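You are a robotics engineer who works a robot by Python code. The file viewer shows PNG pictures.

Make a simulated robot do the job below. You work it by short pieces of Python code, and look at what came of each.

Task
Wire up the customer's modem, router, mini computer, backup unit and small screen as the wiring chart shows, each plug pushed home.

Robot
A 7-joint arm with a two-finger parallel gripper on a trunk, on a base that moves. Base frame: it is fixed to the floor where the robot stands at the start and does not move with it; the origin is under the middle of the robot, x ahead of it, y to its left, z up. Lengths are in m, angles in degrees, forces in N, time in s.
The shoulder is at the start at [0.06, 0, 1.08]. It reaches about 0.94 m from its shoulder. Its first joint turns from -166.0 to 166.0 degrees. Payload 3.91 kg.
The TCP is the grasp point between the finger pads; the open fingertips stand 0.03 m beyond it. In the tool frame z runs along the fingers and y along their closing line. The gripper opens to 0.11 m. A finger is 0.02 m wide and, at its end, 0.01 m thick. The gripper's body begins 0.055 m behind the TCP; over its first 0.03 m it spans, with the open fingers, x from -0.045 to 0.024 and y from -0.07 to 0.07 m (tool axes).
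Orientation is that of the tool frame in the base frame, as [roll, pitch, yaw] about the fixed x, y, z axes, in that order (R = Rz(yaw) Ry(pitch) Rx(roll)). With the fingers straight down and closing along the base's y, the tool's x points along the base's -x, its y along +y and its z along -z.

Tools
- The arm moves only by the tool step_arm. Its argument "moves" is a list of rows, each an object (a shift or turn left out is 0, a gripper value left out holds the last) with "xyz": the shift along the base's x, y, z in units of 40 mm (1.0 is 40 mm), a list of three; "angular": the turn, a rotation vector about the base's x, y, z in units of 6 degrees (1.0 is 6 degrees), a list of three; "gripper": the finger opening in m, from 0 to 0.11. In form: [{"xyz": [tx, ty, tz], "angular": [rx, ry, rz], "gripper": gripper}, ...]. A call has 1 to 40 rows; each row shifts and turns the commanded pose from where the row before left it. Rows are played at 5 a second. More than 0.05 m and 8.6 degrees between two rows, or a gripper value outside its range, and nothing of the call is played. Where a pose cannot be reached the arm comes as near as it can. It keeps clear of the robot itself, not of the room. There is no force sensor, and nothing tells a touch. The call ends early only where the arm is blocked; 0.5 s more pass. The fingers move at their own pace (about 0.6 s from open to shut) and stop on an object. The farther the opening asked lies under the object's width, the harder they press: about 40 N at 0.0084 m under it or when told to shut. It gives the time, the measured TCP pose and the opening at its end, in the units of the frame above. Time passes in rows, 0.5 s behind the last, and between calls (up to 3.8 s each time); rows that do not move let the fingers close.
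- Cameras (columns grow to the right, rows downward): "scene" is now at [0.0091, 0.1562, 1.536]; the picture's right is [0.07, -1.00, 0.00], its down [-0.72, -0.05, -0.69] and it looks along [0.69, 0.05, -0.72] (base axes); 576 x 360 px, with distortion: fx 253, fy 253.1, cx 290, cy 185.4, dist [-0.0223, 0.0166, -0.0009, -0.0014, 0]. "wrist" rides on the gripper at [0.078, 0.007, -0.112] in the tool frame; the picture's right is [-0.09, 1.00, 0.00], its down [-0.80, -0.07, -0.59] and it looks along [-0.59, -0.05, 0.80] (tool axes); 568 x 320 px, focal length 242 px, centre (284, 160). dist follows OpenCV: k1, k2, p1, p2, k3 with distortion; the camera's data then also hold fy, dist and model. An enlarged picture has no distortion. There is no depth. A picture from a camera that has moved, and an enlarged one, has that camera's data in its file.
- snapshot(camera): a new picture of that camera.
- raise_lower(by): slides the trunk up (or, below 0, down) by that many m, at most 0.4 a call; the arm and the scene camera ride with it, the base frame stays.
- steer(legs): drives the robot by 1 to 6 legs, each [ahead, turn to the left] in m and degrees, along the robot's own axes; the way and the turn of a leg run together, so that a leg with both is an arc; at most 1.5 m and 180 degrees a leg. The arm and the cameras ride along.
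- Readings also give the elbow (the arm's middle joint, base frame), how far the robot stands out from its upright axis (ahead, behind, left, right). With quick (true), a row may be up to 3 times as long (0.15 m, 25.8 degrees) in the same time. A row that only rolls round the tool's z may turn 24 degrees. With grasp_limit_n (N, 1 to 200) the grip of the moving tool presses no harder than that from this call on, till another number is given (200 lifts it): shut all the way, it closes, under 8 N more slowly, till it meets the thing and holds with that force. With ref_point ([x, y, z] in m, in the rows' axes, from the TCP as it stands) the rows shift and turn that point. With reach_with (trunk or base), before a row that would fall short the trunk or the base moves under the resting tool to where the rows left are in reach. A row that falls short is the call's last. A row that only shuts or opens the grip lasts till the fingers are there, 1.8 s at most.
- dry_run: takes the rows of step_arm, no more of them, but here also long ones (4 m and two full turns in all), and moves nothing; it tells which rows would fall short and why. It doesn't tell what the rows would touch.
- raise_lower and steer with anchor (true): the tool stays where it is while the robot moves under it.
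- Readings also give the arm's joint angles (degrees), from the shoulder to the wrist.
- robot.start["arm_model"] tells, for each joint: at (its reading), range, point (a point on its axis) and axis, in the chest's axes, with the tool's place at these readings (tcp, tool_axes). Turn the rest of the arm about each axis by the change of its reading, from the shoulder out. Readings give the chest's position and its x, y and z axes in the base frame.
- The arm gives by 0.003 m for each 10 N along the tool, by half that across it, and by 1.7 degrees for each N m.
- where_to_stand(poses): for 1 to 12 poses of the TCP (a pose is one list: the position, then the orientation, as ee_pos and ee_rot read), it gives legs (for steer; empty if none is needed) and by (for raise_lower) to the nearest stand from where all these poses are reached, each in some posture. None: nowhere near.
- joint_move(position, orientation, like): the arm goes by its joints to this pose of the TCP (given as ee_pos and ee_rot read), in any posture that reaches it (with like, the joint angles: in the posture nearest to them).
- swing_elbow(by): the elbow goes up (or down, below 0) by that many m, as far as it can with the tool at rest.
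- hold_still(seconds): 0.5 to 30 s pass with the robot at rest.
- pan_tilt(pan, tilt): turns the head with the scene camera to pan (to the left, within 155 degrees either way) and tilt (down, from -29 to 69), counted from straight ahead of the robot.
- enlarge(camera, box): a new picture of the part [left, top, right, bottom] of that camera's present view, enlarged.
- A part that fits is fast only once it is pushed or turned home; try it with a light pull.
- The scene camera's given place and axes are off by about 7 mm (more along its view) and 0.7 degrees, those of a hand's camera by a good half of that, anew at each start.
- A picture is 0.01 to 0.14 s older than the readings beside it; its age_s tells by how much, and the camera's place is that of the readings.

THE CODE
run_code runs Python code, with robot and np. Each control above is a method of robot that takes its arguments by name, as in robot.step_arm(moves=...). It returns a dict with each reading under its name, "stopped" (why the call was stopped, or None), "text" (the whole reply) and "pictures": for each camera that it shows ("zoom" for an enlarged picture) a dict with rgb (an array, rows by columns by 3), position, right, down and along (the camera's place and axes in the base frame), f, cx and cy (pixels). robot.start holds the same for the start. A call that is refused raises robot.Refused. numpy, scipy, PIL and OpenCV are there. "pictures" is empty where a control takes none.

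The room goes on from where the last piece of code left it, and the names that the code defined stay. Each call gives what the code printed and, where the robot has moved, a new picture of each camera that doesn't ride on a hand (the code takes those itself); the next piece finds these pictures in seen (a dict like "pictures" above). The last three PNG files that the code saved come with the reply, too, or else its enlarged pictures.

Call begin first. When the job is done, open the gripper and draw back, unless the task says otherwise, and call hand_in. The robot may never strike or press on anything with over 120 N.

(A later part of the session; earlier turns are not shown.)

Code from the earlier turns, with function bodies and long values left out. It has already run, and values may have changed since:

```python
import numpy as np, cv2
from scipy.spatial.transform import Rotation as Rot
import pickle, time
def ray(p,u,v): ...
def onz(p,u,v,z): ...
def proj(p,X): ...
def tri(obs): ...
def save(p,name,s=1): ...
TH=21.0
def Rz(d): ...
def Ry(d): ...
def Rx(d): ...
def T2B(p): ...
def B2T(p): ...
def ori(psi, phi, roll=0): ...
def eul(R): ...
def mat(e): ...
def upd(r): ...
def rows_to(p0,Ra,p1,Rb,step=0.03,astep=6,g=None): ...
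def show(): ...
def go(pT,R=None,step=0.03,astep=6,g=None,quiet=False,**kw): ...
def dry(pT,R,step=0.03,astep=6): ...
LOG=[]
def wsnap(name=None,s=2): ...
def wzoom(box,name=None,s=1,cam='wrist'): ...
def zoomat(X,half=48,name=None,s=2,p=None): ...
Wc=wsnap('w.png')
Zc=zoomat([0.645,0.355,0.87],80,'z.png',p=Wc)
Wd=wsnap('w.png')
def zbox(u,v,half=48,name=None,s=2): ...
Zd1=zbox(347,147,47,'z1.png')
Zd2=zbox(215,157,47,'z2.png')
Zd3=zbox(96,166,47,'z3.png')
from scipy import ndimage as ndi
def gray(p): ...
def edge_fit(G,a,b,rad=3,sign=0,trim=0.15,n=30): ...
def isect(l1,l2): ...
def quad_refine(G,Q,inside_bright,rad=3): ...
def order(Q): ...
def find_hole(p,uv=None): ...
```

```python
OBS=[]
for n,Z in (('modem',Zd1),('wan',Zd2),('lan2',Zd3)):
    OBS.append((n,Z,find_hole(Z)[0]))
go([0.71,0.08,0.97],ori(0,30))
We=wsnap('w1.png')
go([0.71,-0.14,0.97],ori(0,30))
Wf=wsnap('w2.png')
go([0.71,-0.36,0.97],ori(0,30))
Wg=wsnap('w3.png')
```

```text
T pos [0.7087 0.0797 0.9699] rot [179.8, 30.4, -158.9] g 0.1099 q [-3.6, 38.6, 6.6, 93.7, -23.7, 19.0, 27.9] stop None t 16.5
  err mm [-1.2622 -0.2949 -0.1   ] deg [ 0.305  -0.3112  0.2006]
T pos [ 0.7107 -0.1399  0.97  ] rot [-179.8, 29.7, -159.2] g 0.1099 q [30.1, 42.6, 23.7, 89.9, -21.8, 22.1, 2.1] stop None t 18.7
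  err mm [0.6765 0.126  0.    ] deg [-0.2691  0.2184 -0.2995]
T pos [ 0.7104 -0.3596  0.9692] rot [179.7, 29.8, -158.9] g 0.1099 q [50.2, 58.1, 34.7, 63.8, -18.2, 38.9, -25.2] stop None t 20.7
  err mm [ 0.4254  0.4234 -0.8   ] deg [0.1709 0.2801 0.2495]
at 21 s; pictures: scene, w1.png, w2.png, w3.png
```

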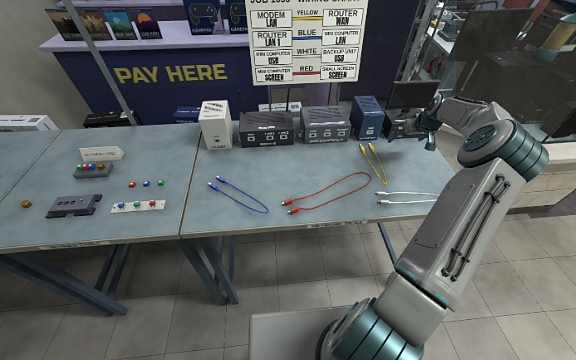

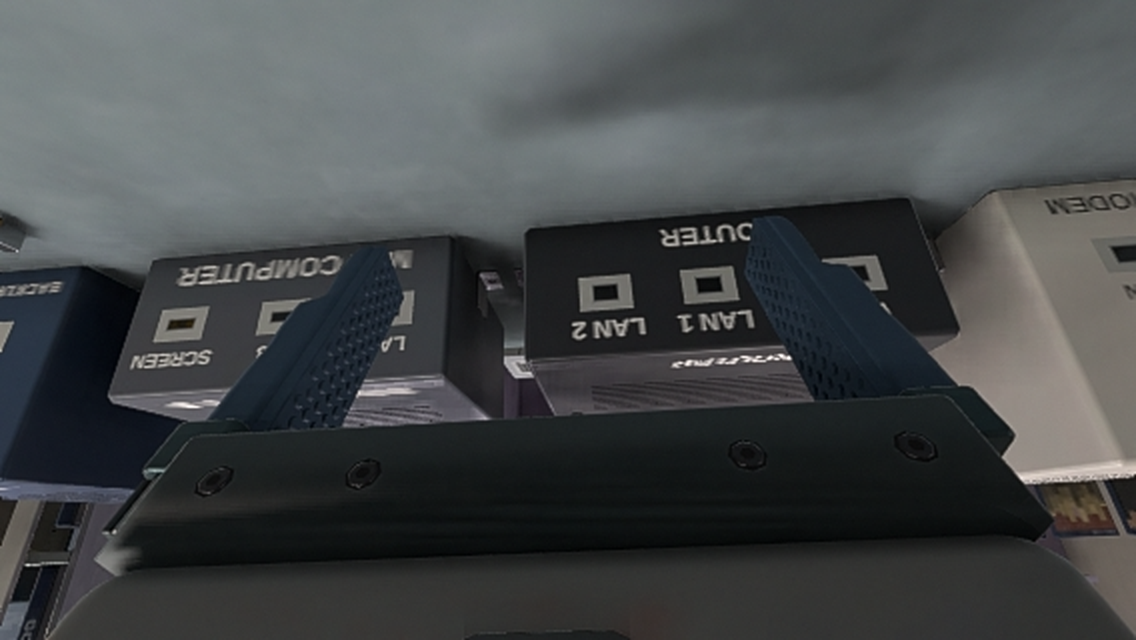

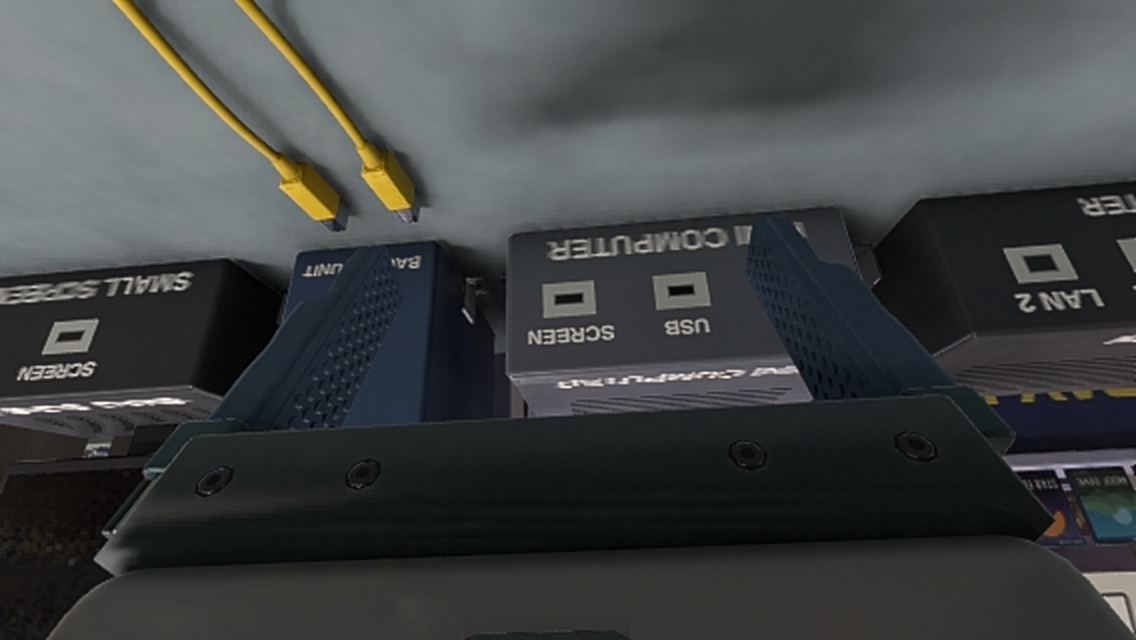

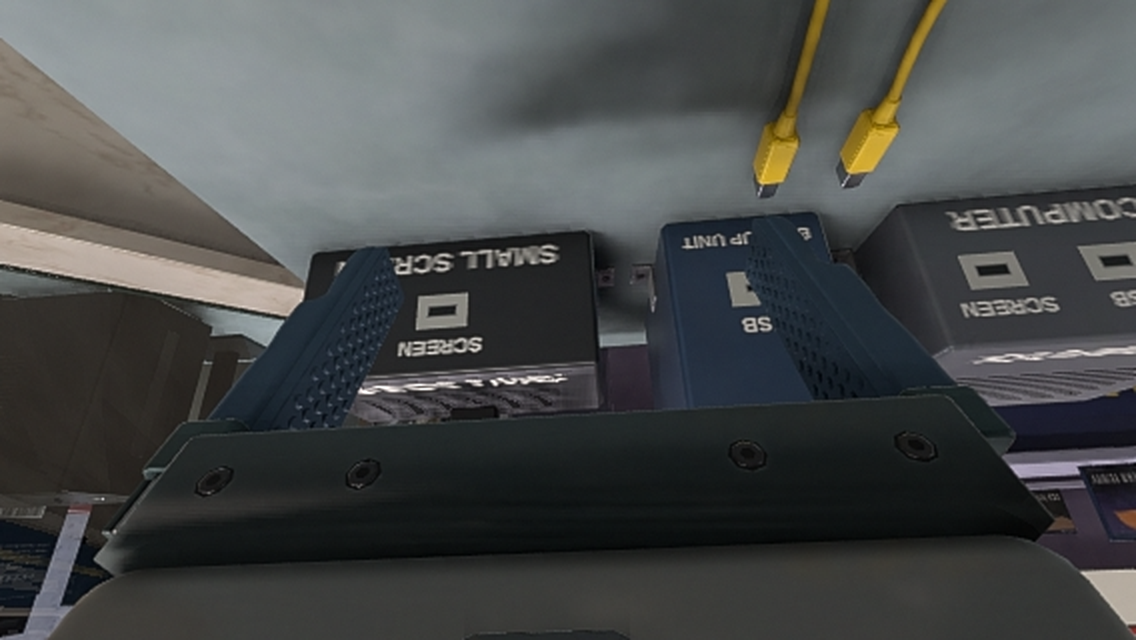

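```python
def ona(p,u,v,a):
    o,d=ray(p,u,v);o=B2T(o);d=B2T(d);return o+d*(a-o[0])/d[0]
print(B2T(tri([(We,181/2,324/2),(Wf,568/2,299/2),(Wg,993/2,270/2)])[0]))
print(B2T(tri([(We,605/2,292/2),(Wf,1040/2,263/2),(Wd,190/2,331/2)])[0]))
print(B2T(tri([(Wf,70/2,336/2),(Wg,442/2,311/2)])[0]))
A0=0.83
SK=dict(modem=ona(Wd,347.5,147.5,A0),wan=ona(Wd,215,157,A0),lan1=ona(We,354,142.5,A0),lan2=ona(We,302.5,146,A0),
        mlan=ona(We,194,155,A0),musb=ona(Wf,341,145.5,A0),mscr=ona(Wf,284,149.5,A0),busb=ona(Wg,378,144,A0),sscr=ona(Wg,221,155.5,A0))
for k,v in SK.items(): print(k,v)
# finger/body mask of the wrist picture with the gripper wide open
def free(u,v,m=12):
    poly=np.array([[0,0],[568,0],[568,200],[480,190],[425,130],[385,105],[372,108],[370,137],[405,200],[175,213],[203,148],[195,121],[180,122],[150,150],[100,210],[0,220]],np.float32)
    return cv2.pointPolygonTest(poly,(float(u),float(v)),True)>m
def survey():
    p=wsnap();got=[]
    for k,X in SK.items():
        c=(T2B(X)-p['position'])@p['along']
        if c<0.05: continue
        u,v=proj(p,T2B(X))
        if not free(u,v,9) or not 30<u<538 or v<15: continue
        Z=zbox(u,v,47); Q,e=find_hole(Z,proj(Z,T2B(X)))
        if Q is None or e>0.3: got.append(k+'?');continue
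        if np.linalg.norm(Q.mean(0)-proj(Z,T2B(X)))>60: got.append(k+'??');continue
        OBS.append((k,Z,Q));got.append(k)
    print(got)
survey()
for pT,R in [([0.73,-0.40,0.96],ori(0,25)),([0.72,-0.36,0.98],ori(-25,30)),([0.72,-0.34,0.97],ori(25,30)),([0.73,-0.27,0.97],ori(0,25)),([0.72,-0.22,1.0],ori(0,35,15))]:
    go(pT,R,quiet=True);survey()
show()
```

```text
[ 0.8211 -0.1464  0.913 ]
[0.8198 0.0935 0.9125]
[ 0.823  -0.4357  0.9132]
modem [0.83   0.361  0.9067]
wan [0.83   0.2193 0.9075]
lan1 [0.83   0.1511 0.9062]
lan2 [0.83   0.0937 0.9057]
mlan [ 0.83   -0.0311  0.9067]
musb [ 0.83   -0.0848  0.9096]
mscr [ 0.83   -0.1479  0.9093]
busb [ 0.83   -0.2633  0.9109]
sscr [ 0.83   -0.4381  0.9102]
['mscr', 'sscr']
['sscr']
['busb', 'sscr']
['lan1', 'lan2', 'busb', 'sscr']
['mlan??', 'musb', 'busb']
['lan2??', 'mlan??', 'musb', 'mscr', 'busb', 'sscr']
T pos [ 0.7219 -0.2181  1.0017] rot [162.5, 33.7, -169.4] g 0.1099 q [51.7, 52.0, 44.9, 79.9, -13.6, 30.4, -13.7] stop None t 27.8
at 28 s; pictures: scene, 068_zoom.png, 069_zoom.png, 070_zoom.png
```

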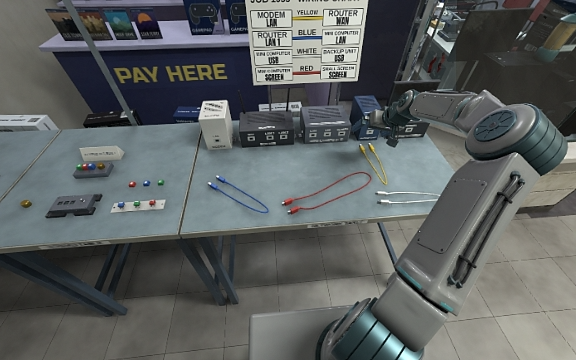

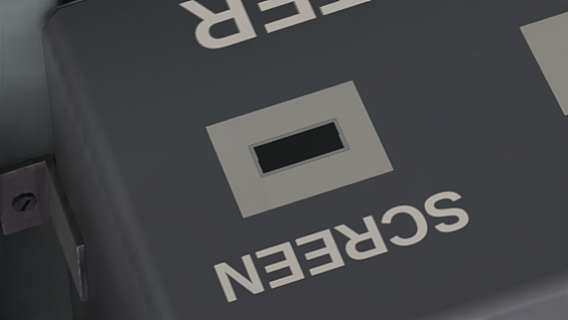

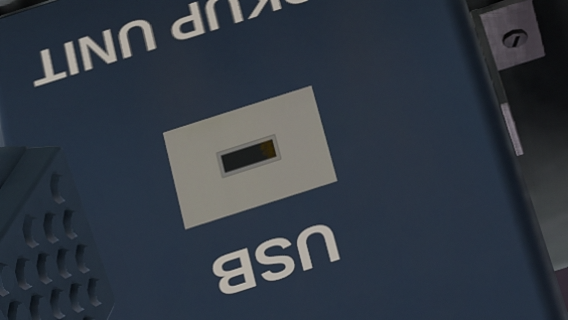

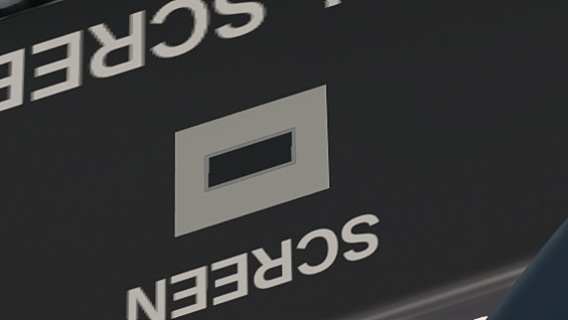

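```python
A0=0.821
SK=dict(modem=ona(Wd,347.5,147.5,A0),wan=ona(Wd,215,157,A0),lan1=ona(We,354,142.5,A0),lan2=ona(We,302.5,146,A0),
        mlan=ona(We,194,155,A0),musb=ona(Wf,341,145.5,A0),mscr=ona(Wf,284,149.5,A0),busb=ona(Wg,378,144,A0),sscr=ona(Wg,221,155.5,A0))
for pT,R in [([0.74,-0.12,0.96],ori(0,25)),([0.72,-0.08,0.98],ori(-25,25,-10)),([0.74,-0.04,0.95],ori(0,20)),([0.70,-0.02,0.99],ori(25,35)),([0.74,0.12,0.95],ori(0,25)),
             ([0.72,0.14,0.98],ori(-25,30,-12)),([0.74,0.20,0.96],ori(0,20)),([0.70,0.22,0.99],ori(25,35,12)),([0.73,0.35,0.96],ori(0,25)),([0.70,0.36,0.99],ori(-20,35,-10)),([0.70,0.30,0.98],ori(25,20))]:
    go(pT,R,quiet=True);survey()
show()
```

```text
['lan2', 'musb', 'mscr']
['musb', 'mscr', 'busb']
['lan1', 'mlan', 'musb', 'busb']
['modem', 'lan2', 'mlan', 'mscr']
['lan1', 'lan2', 'musb']
['wan', 'lan1', 'lan2', 'mlan', 'busb??', 'sscr']
['modem', 'wan', 'lan1', 'mlan']
['modem', 'wan', 'lan2']
['modem', 'lan1', 'lan2']
['modem', 'wan', 'mlan', 'musb', 'mscr', 'busb??']
['modem', 'lan1']
T pos [0.7003 0.3019 0.9803] rot [-179.7, 20.0, -133.7] g 0.1099 q [-16.8, 49.5, 15.6, 69.4, -17.5, 43.1, 10.4] stop None t 44.0
at 44 s; pictures: scene, 130_zoom.png, 133_zoom.png, 134_zoom.png
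```

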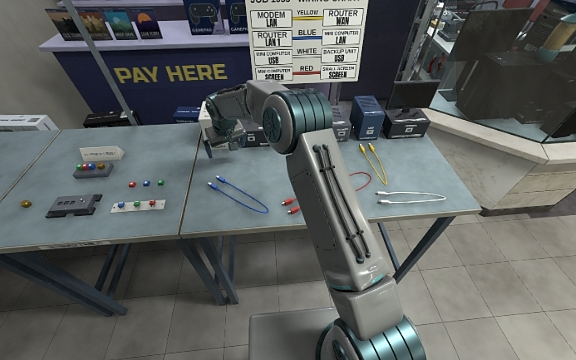

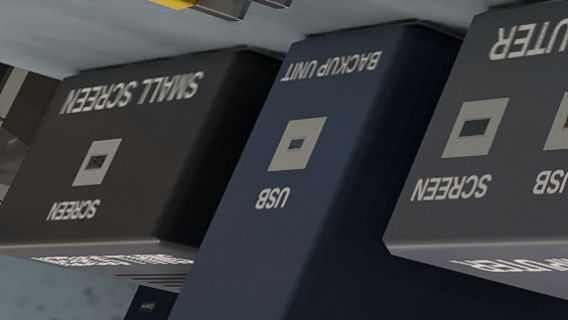

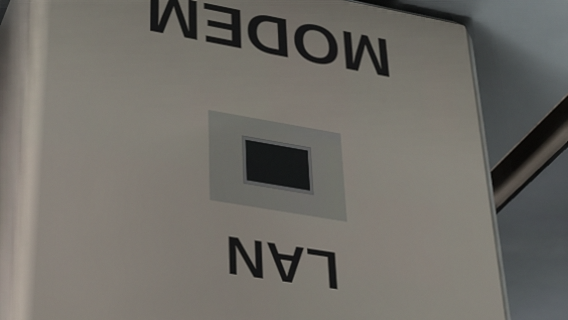

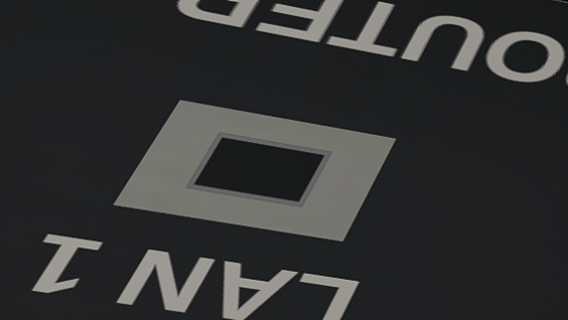

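```python
from scipy.optimize import least_squares
names=list(SK); typ=dict(modem=0,wan=0,lan1=0,lan2=0,mlan=0,musb=1,busb=1,mscr=2,sscr=2)
dev=dict(modem=0,wan=1,lan1=1,lan2=1,mlan=2,musb=2,mscr=2,busb=3,sscr=4)
def camRT(p):
    C=np.array([p['right'],p['down'],p['along']]).T
    U,_,V=np.linalg.svd(C); return U@V,np.array(p['position'])
# mount as given
for p in (Wd,We,Wf,Wg):
    C,o=camRT(p);e,R=p['ee'];print(R.T@(o-e),Rot.from_matrix(R.T@C).as_rotvec(degrees=True))
def vkey(p): return tuple(np.round(p['position'],4))
def bundle(OBS,fitf=False):
    views=sorted({vkey(o[1]) for o in OBS}); vi={v:i for i,v in enumerate(views)}
    nv=len(views)
    pre=[(names.index(k),typ[k],dev[k],vi[vkey(Z)],camRT(Z),Z['ee'][0],Z['f'],Z['cx'],Z['cy'],Q) for k,Z,Q in OBS]
    def unpack(x): return x[:6],x[6:33].reshape(9,3),x[33:39].reshape(3,2),x[39:44],x[44],x[45:].reshape(nv,6)
    def res(x,full=False):
        dc,S,sz,yw,fs,dv=unpack(x);out=[]
        Rc=Rot.from_rotvec(dc[3:]).as_matrix();Rv=Rot.from_rotvec(dv[:,3:]).as_matrix()
        for ki,t,d,v,(C,o),e,f,cx,cy,Q in pre:
            o2=o+C@dc[:3];C2=C@Rc
            o2=e+Rv[v]@(o2-e)+dv[v,:3];C2=Rv[v]@C2
            w,h=sz[t]/2;c,s=np.cos(yw[d]),np.sin(yw[d])
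            X=S[ki]+np.array([[s*w,-c*w,-h],[-s*w,c*w,-h],[-s*w,c*w,h],[s*w,-c*w,h]])
            Xc=(X@RzT.T-o2)@C2
            uv=np.c_[cx+f*(1+fs)*Xc[:,0]/Xc[:,2],cy+f*(1+fs)*Xc[:,1]/Xc[:,2]]
            out.append((uv-Q).ravel()/0.5)
        if full: return out
        return np.r_[np.concatenate(out),dv[:,:3].ravel()/0.0007,dv[:,3:].ravel()/np.radians(0.2),dc[:3]/0.004,dc[3:]/np.radians(0.5),fs/(0.01 if fitf else 1e-6)]
    x0=np.r_[np.zeros(6),np.array([SK[k] for k in names]).ravel(),[0.013,0.009,0.013,0.005,0.015,0.005],np.zeros(5),0,np.zeros(nv*6)]
    sol=least_squares(res,x0,loss='soft_l1',f_scale=2.0,x_scale=0.001,max_nfev=40)
    cov=np.linalg.inv(sol.jac.T@sol.jac)
    return unpack(sol.x),res(sol.x,True),np.sqrt(np.diag(cov))
RzT=Rz(TH)
t0=time.time()
(dc,S,sz,yw,fs,dv),rr,sd=bundle(OBS)
print(time.time()-t0)
print('dc mm',dc[:3]*1000,np.degrees(dc[3:]),'sd',sd[:3]*1000,np.degrees(sd[3:6]))
for k,s in zip(names,S): print(k,s)
print(sd[6:12]*1000)
print(sz*1000,np.degrees(yw),fs)
print('view noise',dv[:,:3].std(0)*1000,np.degrees(dv[:,3:].std(0)))
print([(o[0],round(float(np.abs(r).max()*0.5),1)) for o,r in zip(OBS,rr)])
```

```text
[ 0.0774  0.0056 -0.1125] [-27.6478 -30.2016  91.4586]
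[ 0.0781  0.0053 -0.1116] [-27.6467 -30.0152  91.5495]
[ 0.0769  0.0058 -0.1122] [-27.6765 -30.0922  91.5534]
[ 0.0775  0.0059 -0.112 ] [-27.705  -30.3232  91.554 ]
11.758662462234497
dc mm [-0.3209 -0.3197  5.7408] [-0.3125 -0.0101 -0.4044] sd [0.743  1.7351 0.7555] [0.1197 0.0839 0.0678]
modem [0.8226 0.3576 0.9114]
wan [0.8238 0.2228 0.9116]
lan1 [0.8246 0.148  0.9116]
lan2 [0.8251 0.0931 0.9116]
mlan [ 0.8261 -0.0266  0.9118]
musb [ 0.8266 -0.0864  0.9119]
mscr [ 0.8272 -0.1461  0.9119]
busb [ 0.8316 -0.268   0.9102]
sscr [ 0.8307 -0.4388  0.9117]
[1.0523 0.7823 1.6739 0.9275 0.7713 1.678 ]
[[13.0123  9.0159]
 [12.3152  5.2455]
 [15.2251  5.6996]] [0.57   0.6283 0.1383 9.239  0.7951] 5.664445220818439e-11
view noise [1.0909 1.0488 0.8103] [0.1809 0.0967 0.2841]
[('modem', 0.1), ('wan', 0.1), ('lan2', 0.1), ('mscr', 1.6), ('sscr', 1.5), ('sscr', 1.2), ('busb', 91.2), ('sscr', 1.0), ('lan1', 0.2), ('lan2', 0.3), ('busb', 14.0), ('sscr', 1.8), ('musb', 5.0), ('busb', 11.2), ('musb', 73.0), ('mscr', 80.8), ('busb', 57.4), ('sscr', 1.1), ('lan2', 0.2), ('musb', 3.8), ('mscr', 1.5), ('musb', 3.0), ('mscr', 1.8), ('busb', 5.6), ('lan1', 0.1), ('mlan', 0.3), ('musb', 4.6), ('busb', 7.6), ('modem', 0.1), ('lan2', 0.2), ('mlan', 0.3), ('mscr', 1.8), ('lan1', 0.1), ('lan2', 0.3), ('musb', 4.7), ('wan', 0.1), ('lan1', 0.3), ('lan2', 0.1), ('mlan', 0.3), ('sscr', 0.5), ('modem', 0.1), ('wan', 0.1), ('lan1', 0.2), ('mlan', 0.3), ('modem', 0.1), ('wan', 0.1), ('lan2', 0.1), ('modem', 0.1), ('lan1', 0.1), ('lan2', 0.1), ('modem', 0.1), ('wan', 0.2), ('mlan', 0.2), ('musb', 1.9), ('mscr', 0.6), ('modem', 0.2), ('lan1', 0.2)]
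at 44 s; pictures: none, as the robot has not moved
```

```python
def crop(p,c,hw=90,hh=55,s=4,Q=None):
    im=p['rgb'];x0=int(c[0]-hw);y0=int(c[1]-hh)
    M=np.array([[s,0,-x0*s+(s-1)/2],[0,s,-y0*s+(s-1)/2]],float)
    o=cv2.warpAffine(im,M,(2*hw*s,2*hh*s),flags=cv2.INTER_CUBIC)
    o=np.clip((o/255.)**0.6*255,0,255).astype(np.uint8)
    if Q is not None:
        for q in Q: cv2.circle(o,tuple(int(round(t)) for t in (M[:,:2]@q+M[:,2])),2,(255,0,0),-1)
    return o
ims=[]
for i in (19,27,20,5):
    k,Z,Q=OBS[i];ims.append(crop(Z,proj(Z,T2B(SK[k])),80,50,4,Q))
save(np.vstack([np.hstack(ims[:2]),np.hstack(ims[2:])]),'z.png')
```

```text
at 44 s; pictures: z.png
```

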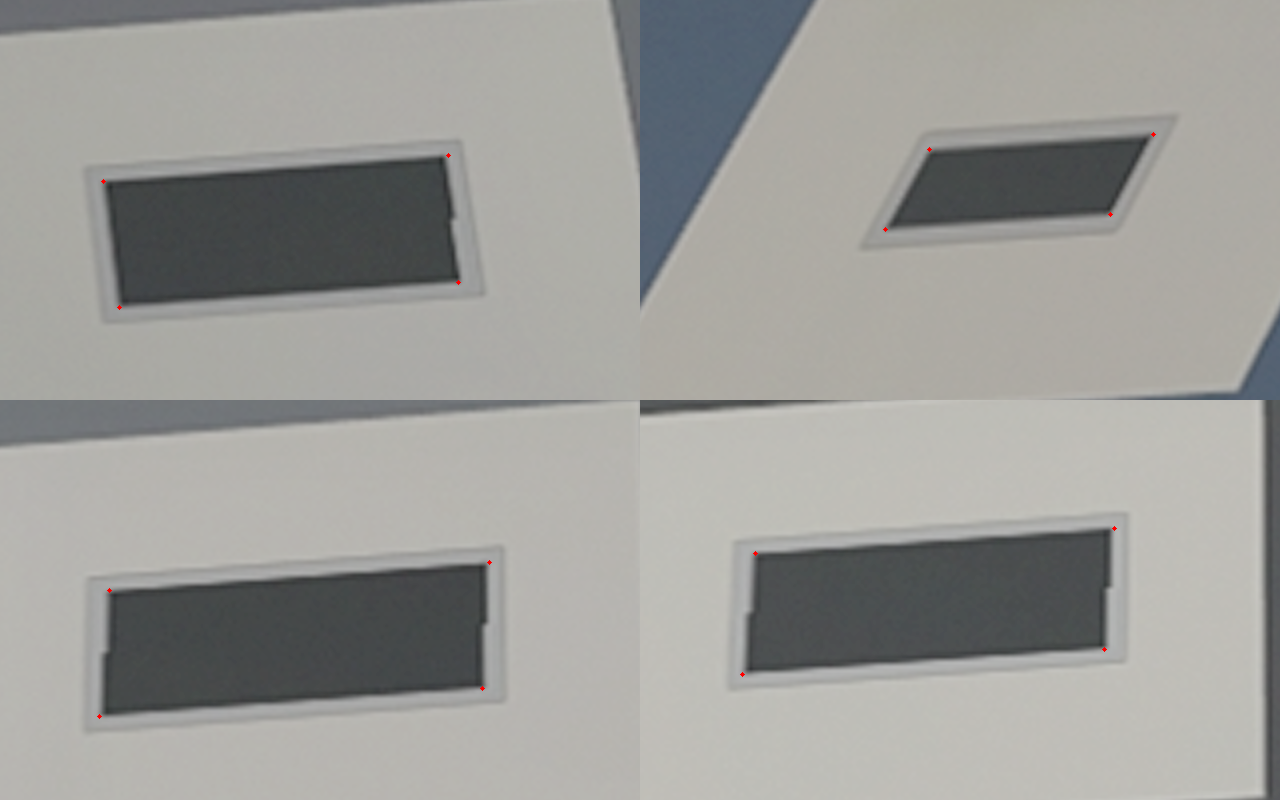

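```python
typ=dict(modem=0,wan=0,lan1=0,lan2=0,mlan=0,musb=1,busb=3,mscr=2,sscr=2)
OBS2=[o for o,r in zip(OBS,rr) if np.abs(r).max()*0.5<30]
def bundle(OBS,fitf=False):
    views=sorted({vkey(o[1]) for o in OBS}); vi={v:i for i,v in enumerate(views)}
    nv=len(views)
    pre=[(names.index(k),typ[k],dev[k],vi[vkey(Z)],camRT(Z),Z['ee'][0],Z['f'],Z['cx'],Z['cy'],Q) for k,Z,Q in OBS]
    def unpack(x): return x[:6],x[6:33].reshape(9,3),x[33:41].reshape(4,2),x[41:46],x[46],x[47:].reshape(nv,6)
    def res(x,full=False):
        dc,S,sz,yw,fs,dv=unpack(x);out=[]
        Rc=Rot.from_rotvec(dc[3:]).as_matrix();Rv=Rot.from_rotvec(dv[:,3:]).as_matrix()
        for ki,t,d,v,(C,o),e,f,cx,cy,Q in pre:
            o2=o+C@dc[:3];C2=C@Rc
            o2=e+Rv[v]@(o2-e)+dv[v,:3];C2=Rv[v]@C2
            w,h=sz[t]/2;c,s=np.cos(yw[d]),np.sin(yw[d])
            X=S[ki]+np.array([[s*w,-c*w,-h],[-s*w,c*w,-h],[-s*w,c*w,h],[s*w,-c*w,h]])
            Xc=(X@RzT.T-o2)@C2
            uv=np.c_[cx+f*(1+fs)*Xc[:,0]/Xc[:,2],cy+f*(1+fs)*Xc[:,1]/Xc[:,2]]
            out.append((uv-Q).ravel()/(0.2 if t in(0,3) else 1.0))
        if full: return out
        return np.r_[np.concatenate(out),dv[:,:3].ravel()/0.0008,dv[:,3:].ravel()/np.radians(0.2),dc[:3]/0.004,dc[3:]/np.radians(0.5),fs/(0.01 if fitf else 1e-6),(yw-yw.mean())/np.radians(0.5)]
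    x0=np.r_[np.zeros(6),np.array([SK[k] for k in names]).ravel(),[0.013,0.009,0.013,0.005,0.015,0.005,0.009,0.003],np.zeros(5),0,np.zeros(nv*6)]
    sol=least_squares(res,x0,loss='soft_l1',f_scale=2.0,x_scale=0.001,max_nfev=40)
    cov=np.linalg.inv(sol.jac.T@sol.jac)
    return unpack(sol.x),res(sol.x,True),np.sqrt(np.diag(cov))
(dc,S,sz,yw,fs,dv),rr2,sd=bundle(OBS2)
print('dc mm',dc[:3]*1000,np.degrees(dc[3:]),'sd',sd[:3]*1000,np.degrees(sd[3:6]))
for k,s in zip(names,S): print(k,s)
print(sz*1000,np.degrees(yw),fs)
print('view noise',dv[:,:3].std(0)*1000,np.degrees(dv[:,3:].std(0)))
print([(o[0],round(float(np.abs(r).max()),1)) for o,r in zip(OBS2,rr2)])
M=[(p['ee'][1].T@(camRT(p)[1]-p['ee'][0]),p['ee'][1].T@camRT(p)[0]) for p in {vkey(p):p for p in LOG}.values()]
mp=np.array([m[0] for m in M]);mr=Rot.from_matrix([m[1] for m in M])
print(len(M),mp.mean(0),mp.std(0),np.degrees((mr*mr.mean().inv()).as_rotvec().std(0)))
```

```text
dc mm [ 0.5136 -1.2384  5.4833] [-0.2432 -0.2288 -0.2436] sd [0.7789 1.7462 0.7767] [0.0791 0.0782 0.0628]
modem [0.8232 0.3582 0.9104]
wan [0.824  0.2229 0.9105]
lan1 [0.8245 0.1477 0.9105]
lan2 [0.8247 0.0927 0.9106]
mlan [ 0.8256 -0.0275  0.9105]
musb [ 0.826  -0.0878  0.9105]
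mscr [ 0.8264 -0.1479  0.9105]
busb [ 0.8268 -0.2677  0.9107]
sscr [ 0.8281 -0.4378  0.9107]
[[13.0632  9.0519]
 [13.292   5.7099]
 [15.2233  5.7176]
 [ 9.5913  3.5918]] [0.3527 0.3915 0.3847 0.3263 0.4257] 2.4934037594553445e-11
view noise [0.4054 0.5723 0.558 ] [0.1149 0.0749 0.0776]
[('modem', 0.4), ('wan', 0.8), ('lan2', 0.5), ('mscr', 1.3), ('sscr', 0.9), ('sscr', 1.0), ('sscr', 1.0), ('lan1', 0.3), ('lan2', 0.7), ('busb', 0.9), ('sscr', 1.4), ('musb', 1.4), ('busb', 0.7), ('sscr', 1.1), ('lan2', 0.3), ('musb', 1.2), ('mscr', 1.2), ('musb', 1.2), ('mscr', 1.0), ('busb', 0.7), ('lan1', 0.2), ('mlan', 0.4), ('musb', 1.3), ('busb', 0.3), ('modem', 0.3), ('lan2', 0.9), ('mlan', 1.6), ('mscr', 1.6), ('lan1', 0.2), ('lan2', 1.0), ('musb', 1.0), ('wan', 0.4), ('lan1', 0.9), ('lan2', 0.6), ('mlan', 0.5), ('sscr', 0.3), ('modem', 0.5), ('wan', 0.3), ('lan1', 0.5), ('mlan', 0.3), ('modem', 0.6), ('wan', 0.3), ('lan2', 0.4), ('modem', 0.4), ('lan1', 0.4), ('lan2', 0.3), ('modem', 0.4), ('wan', 0.8), ('mlan', 0.7), ('musb', 0.6), ('mscr', 0.4), ('modem', 1.3), ('lan1', 0.3)]
23 [ 0.0779  0.0062 -0.1123] [0.0007 0.0007 0.0009] [0.0725 0.0555 0.0863]
at 44 s; pictures: none, as the robot has not moved
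```

```python
SB={k:T2B(s) for k,s in zip(names,S)}
TH=21.0+0.36
SK={k:B2T(v) for k,v in SB.items()}
for k,v in SK.items(): print(k,v)
MP0=mp.mean(0);MR0=mr.mean().as_matrix()
MP=MP0+MR0@dc[:3];MR=MR0@Rot.from_rotvec(dc[3:]).as_matrix()
print(MP,MR)
def toolpose(p):
    C,o=camRT(p);R1=C@MR0.T;e1=o-R1@MP0
    e2,R2=p['ee']
    return (e1+e2)/2,Rot.from_matrix([R1,R2]).mean().as_matrix()
def cal(p):
    if p.get('cal'): return p
    e,R=toolpose(p);q=dict(p);C=R@MR
    q.update(position=e+R@MP,right=C[:,0],down=C[:,1],along=C[:,2],cal=True,tool=(e,R));return q
def intool(p):
    q=dict(p);q.update(position=MP,right=MR[:,0],down=MR[:,1],along=MR[:,2]);return q
_ws,_wz=wsnap,wzoom
def wsnap(name=None,s=2): return cal(_ws(name,s))
def wzoom(box,name=None,s=1,cam='wrist'):
    p=_wz(box,name,s,cam); return cal(p) if cam=='wrist' else p
def projT(p,X): return proj(p,T2B(X))
def triT(obs):
    X,e=tri(obs);return B2T(X),e
def onzT(p,u,v,z): return B2T(onz(p,u,v,z))
Zc=cal(Zc);Wc=cal(Wc)
go([0.66,0.35,0.98],ori(0,20),quiet=True)
go([0.655,0.345,0.945],ori(-45,25))
Wh=wsnap('w.png'); Zh=zoomat([0.645,0.355,0.875],70,'z.png',p=Wh)
```

```text
modem [0.8254 0.353  0.9104]
wan [0.8254 0.2177 0.9105]
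lan1 [0.8254 0.1426 0.9105]
lan2 [0.8253 0.0875 0.9106]
mlan [ 0.8254 -0.0327  0.9105]
musb [ 0.8254 -0.0929  0.9105]
mscr [ 0.8255 -0.1531  0.9105]
busb [ 0.8251 -0.2729  0.9107]
sscr [ 0.8253 -0.443   0.9107]
[ 0.0756  0.0065 -0.1071] [[-0.0869 -0.7987 -0.5954]
 [ 0.9962 -0.0666 -0.0562]
 [ 0.0052 -0.598   0.8015]]
T pos [0.6544 0.3455 0.9451] rot [179.6, 25.0, 156.5] g 0.1099 q [-44.8, 57.9, -14.8, 59.6, -14.0, 60.1, 88.2] stop None t 47.4
  err mm [-0.615   0.4869  0.1   ] deg [ 0.3323 -0.145   0.309 ]
at 47 s; pictures: scene, w.png, z.png
```

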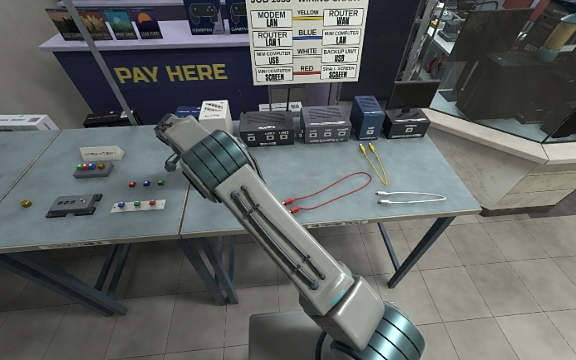

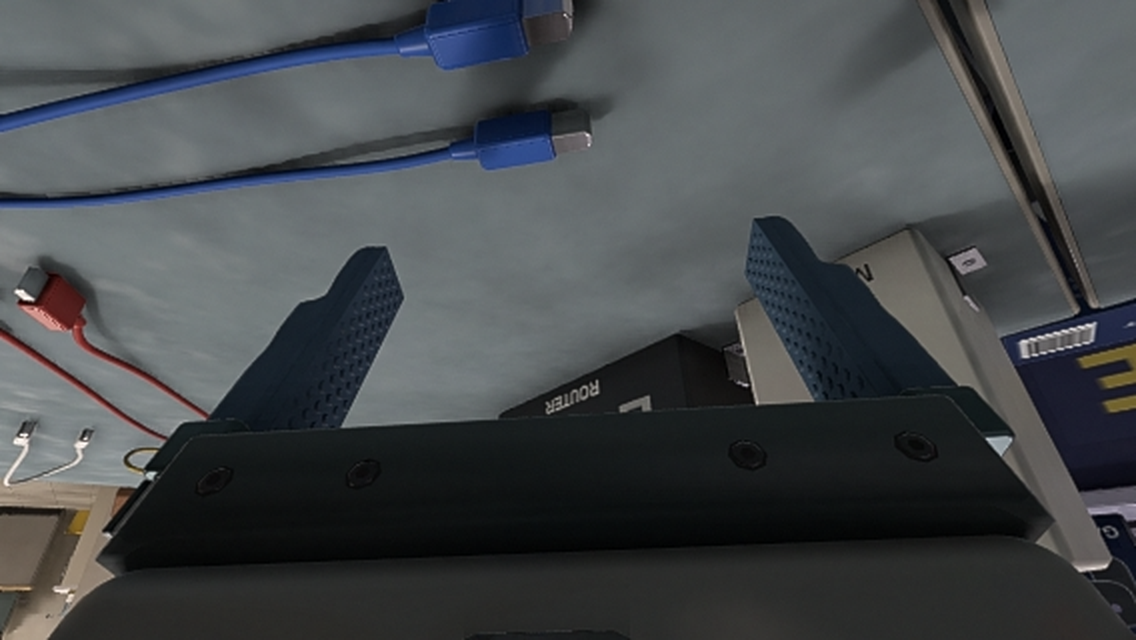

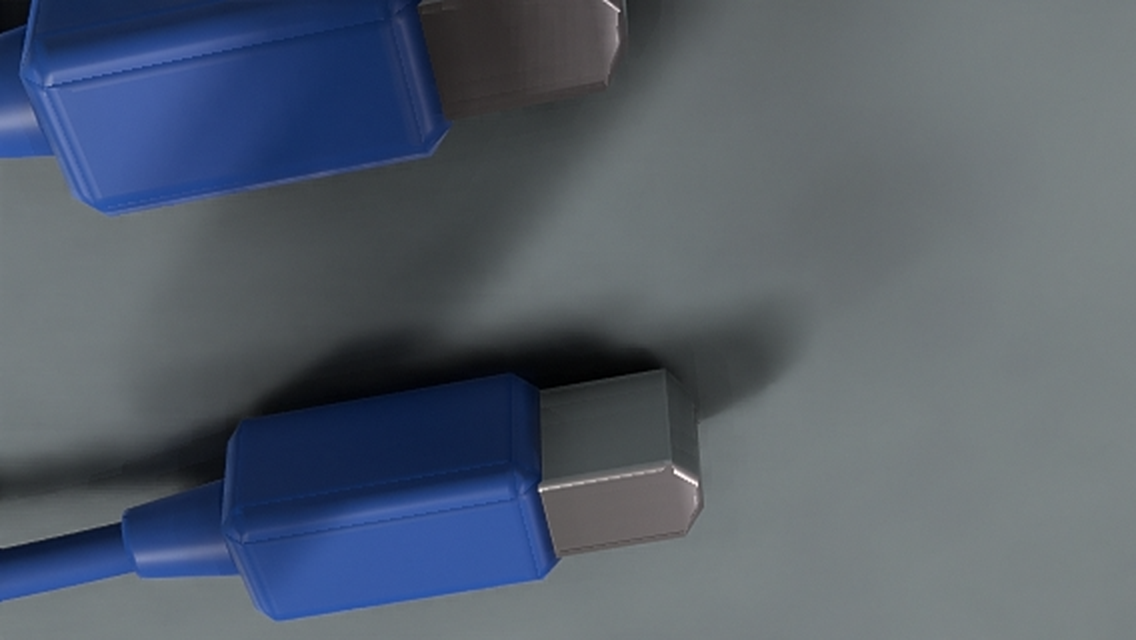

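```python
def h(u,v): return (u+0.5)/2-0.5,(v+0.5)/2-0.5
P=[triT([(Zc,*h(*a)),(Zh,*h(*b))]) for a,b in [((476,335),(541,488)),((415,343),(558,556)),((493,413),(672,466)),((433,422),(690,534))]]
for p in P: print(p)
X=[p[0] for p in P]
print('w',np.linalg.norm(X[0]-X[1]),np.linalg.norm(X[2]-X[3]),'l',np.linalg.norm(X[0]-X[2]),np.linalg.norm(X[1]-X[3]))
go([0.69,0.31,0.945],ori(-45,25),quiet=True)
go([0.62,0.385,0.935],ori(-45,20))
Wi=wsnap('w.png'); Zi=zoomat([0.645,0.355,0.875],70,'z.png',p=Wi)
```

```text
(array([0.6542, 0.3413, 0.8755]), [array([ 1.7, -3.2]), array([4.1, 3.5])])
(array([0.6602, 0.3362, 0.8751]), [array([ 1.5, -2.9]), array([3.5, 3. ])])
(array([0.6616, 0.3498, 0.8752]), [array([ 1.6, -3.3]), array([4.2, 3.7])])
(array([0.6681, 0.345 , 0.8744]), [array([ 1.3, -2.8]), array([3.4, 3. ])])
w 0.007812454769899141 0.008123120178096115 l 0.011266935698404128 0.011786797776931784
T pos [0.6196 0.3859 0.9357] rot [-179.6, 20.2, 156.3] g 0.1099 q [-46.8, 58.4, -12.4, 58.6, -10.7, 62.6, 89.8] stop None t 49.4
  err mm [-0.374   0.9247  0.7   ] deg [-0.4243 -0.0324 -0.1975]
at 49 s; pictures: scene, w.png, z.png
```

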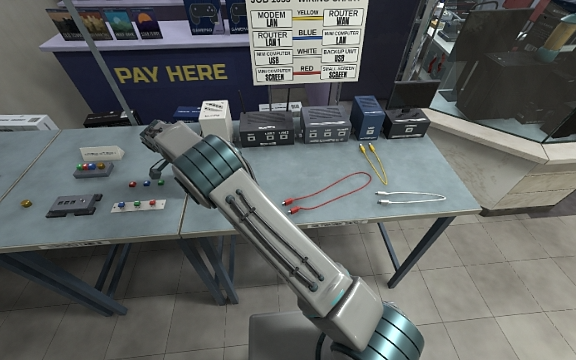

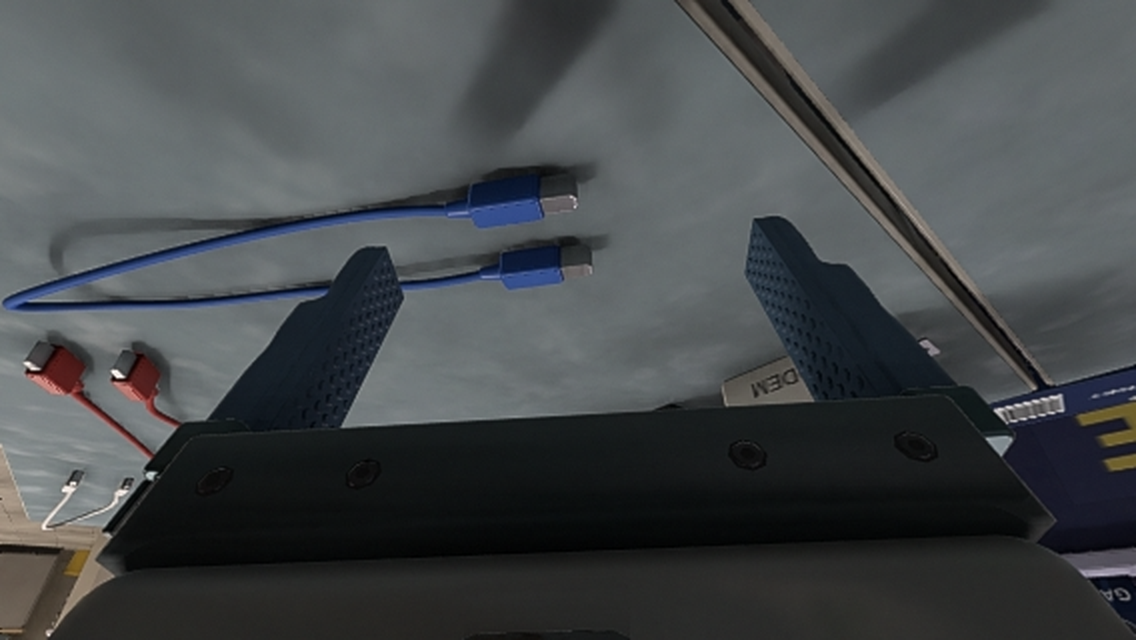

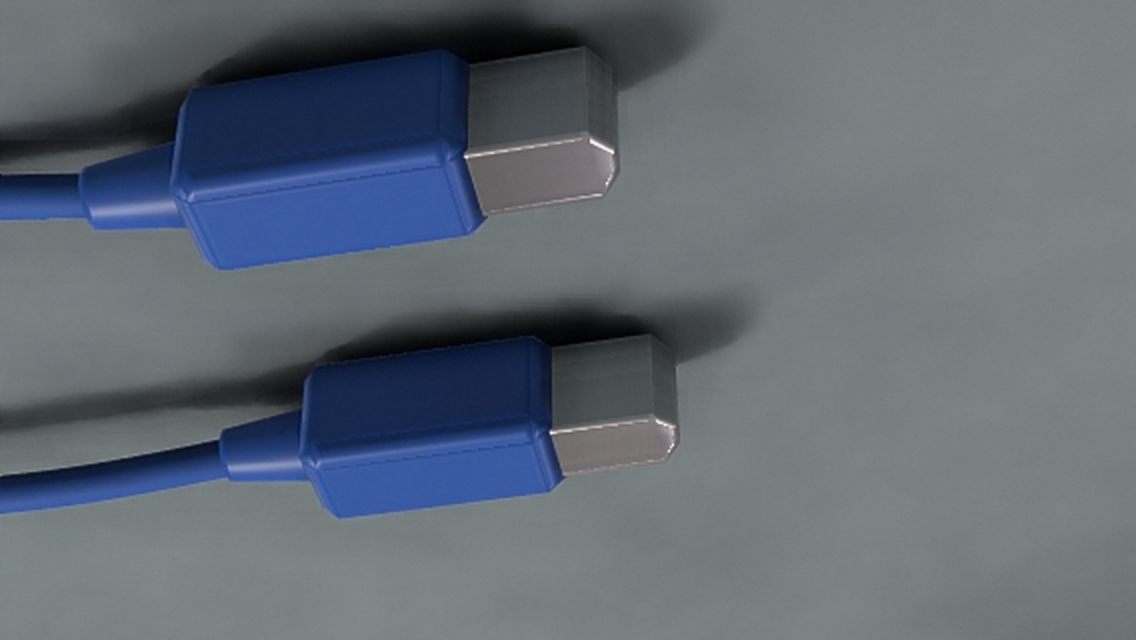

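```python
Zj=zbox(45,185,47,'z0.png')
go([0.62,0.2,1.0],ori(-45,15),quiet=True)
go([0.55,-0.15,1.0],ori(-60,10),quiet=True)
go([0.535,-0.20,0.945],ori(-70,15))
Wk=wsnap('w.png'); Zk=zoomat([0.52,-0.225,0.868],65,'z.png',p=Wk)
```

```text
T pos [ 0.5352 -0.1997  0.9456] rot [-179.9, 14.7, 131.6] g 0.1099 q [2.3, 32.0, -19.7, 109.1, -2.2, 31.1, 52.8] stop None t 55.2
  err mm [0.2425 0.3355 0.6   ] deg [0.1607 0.2711 0.2144]
at 55 s; pictures: scene, z0.png, w.png, z.png
```

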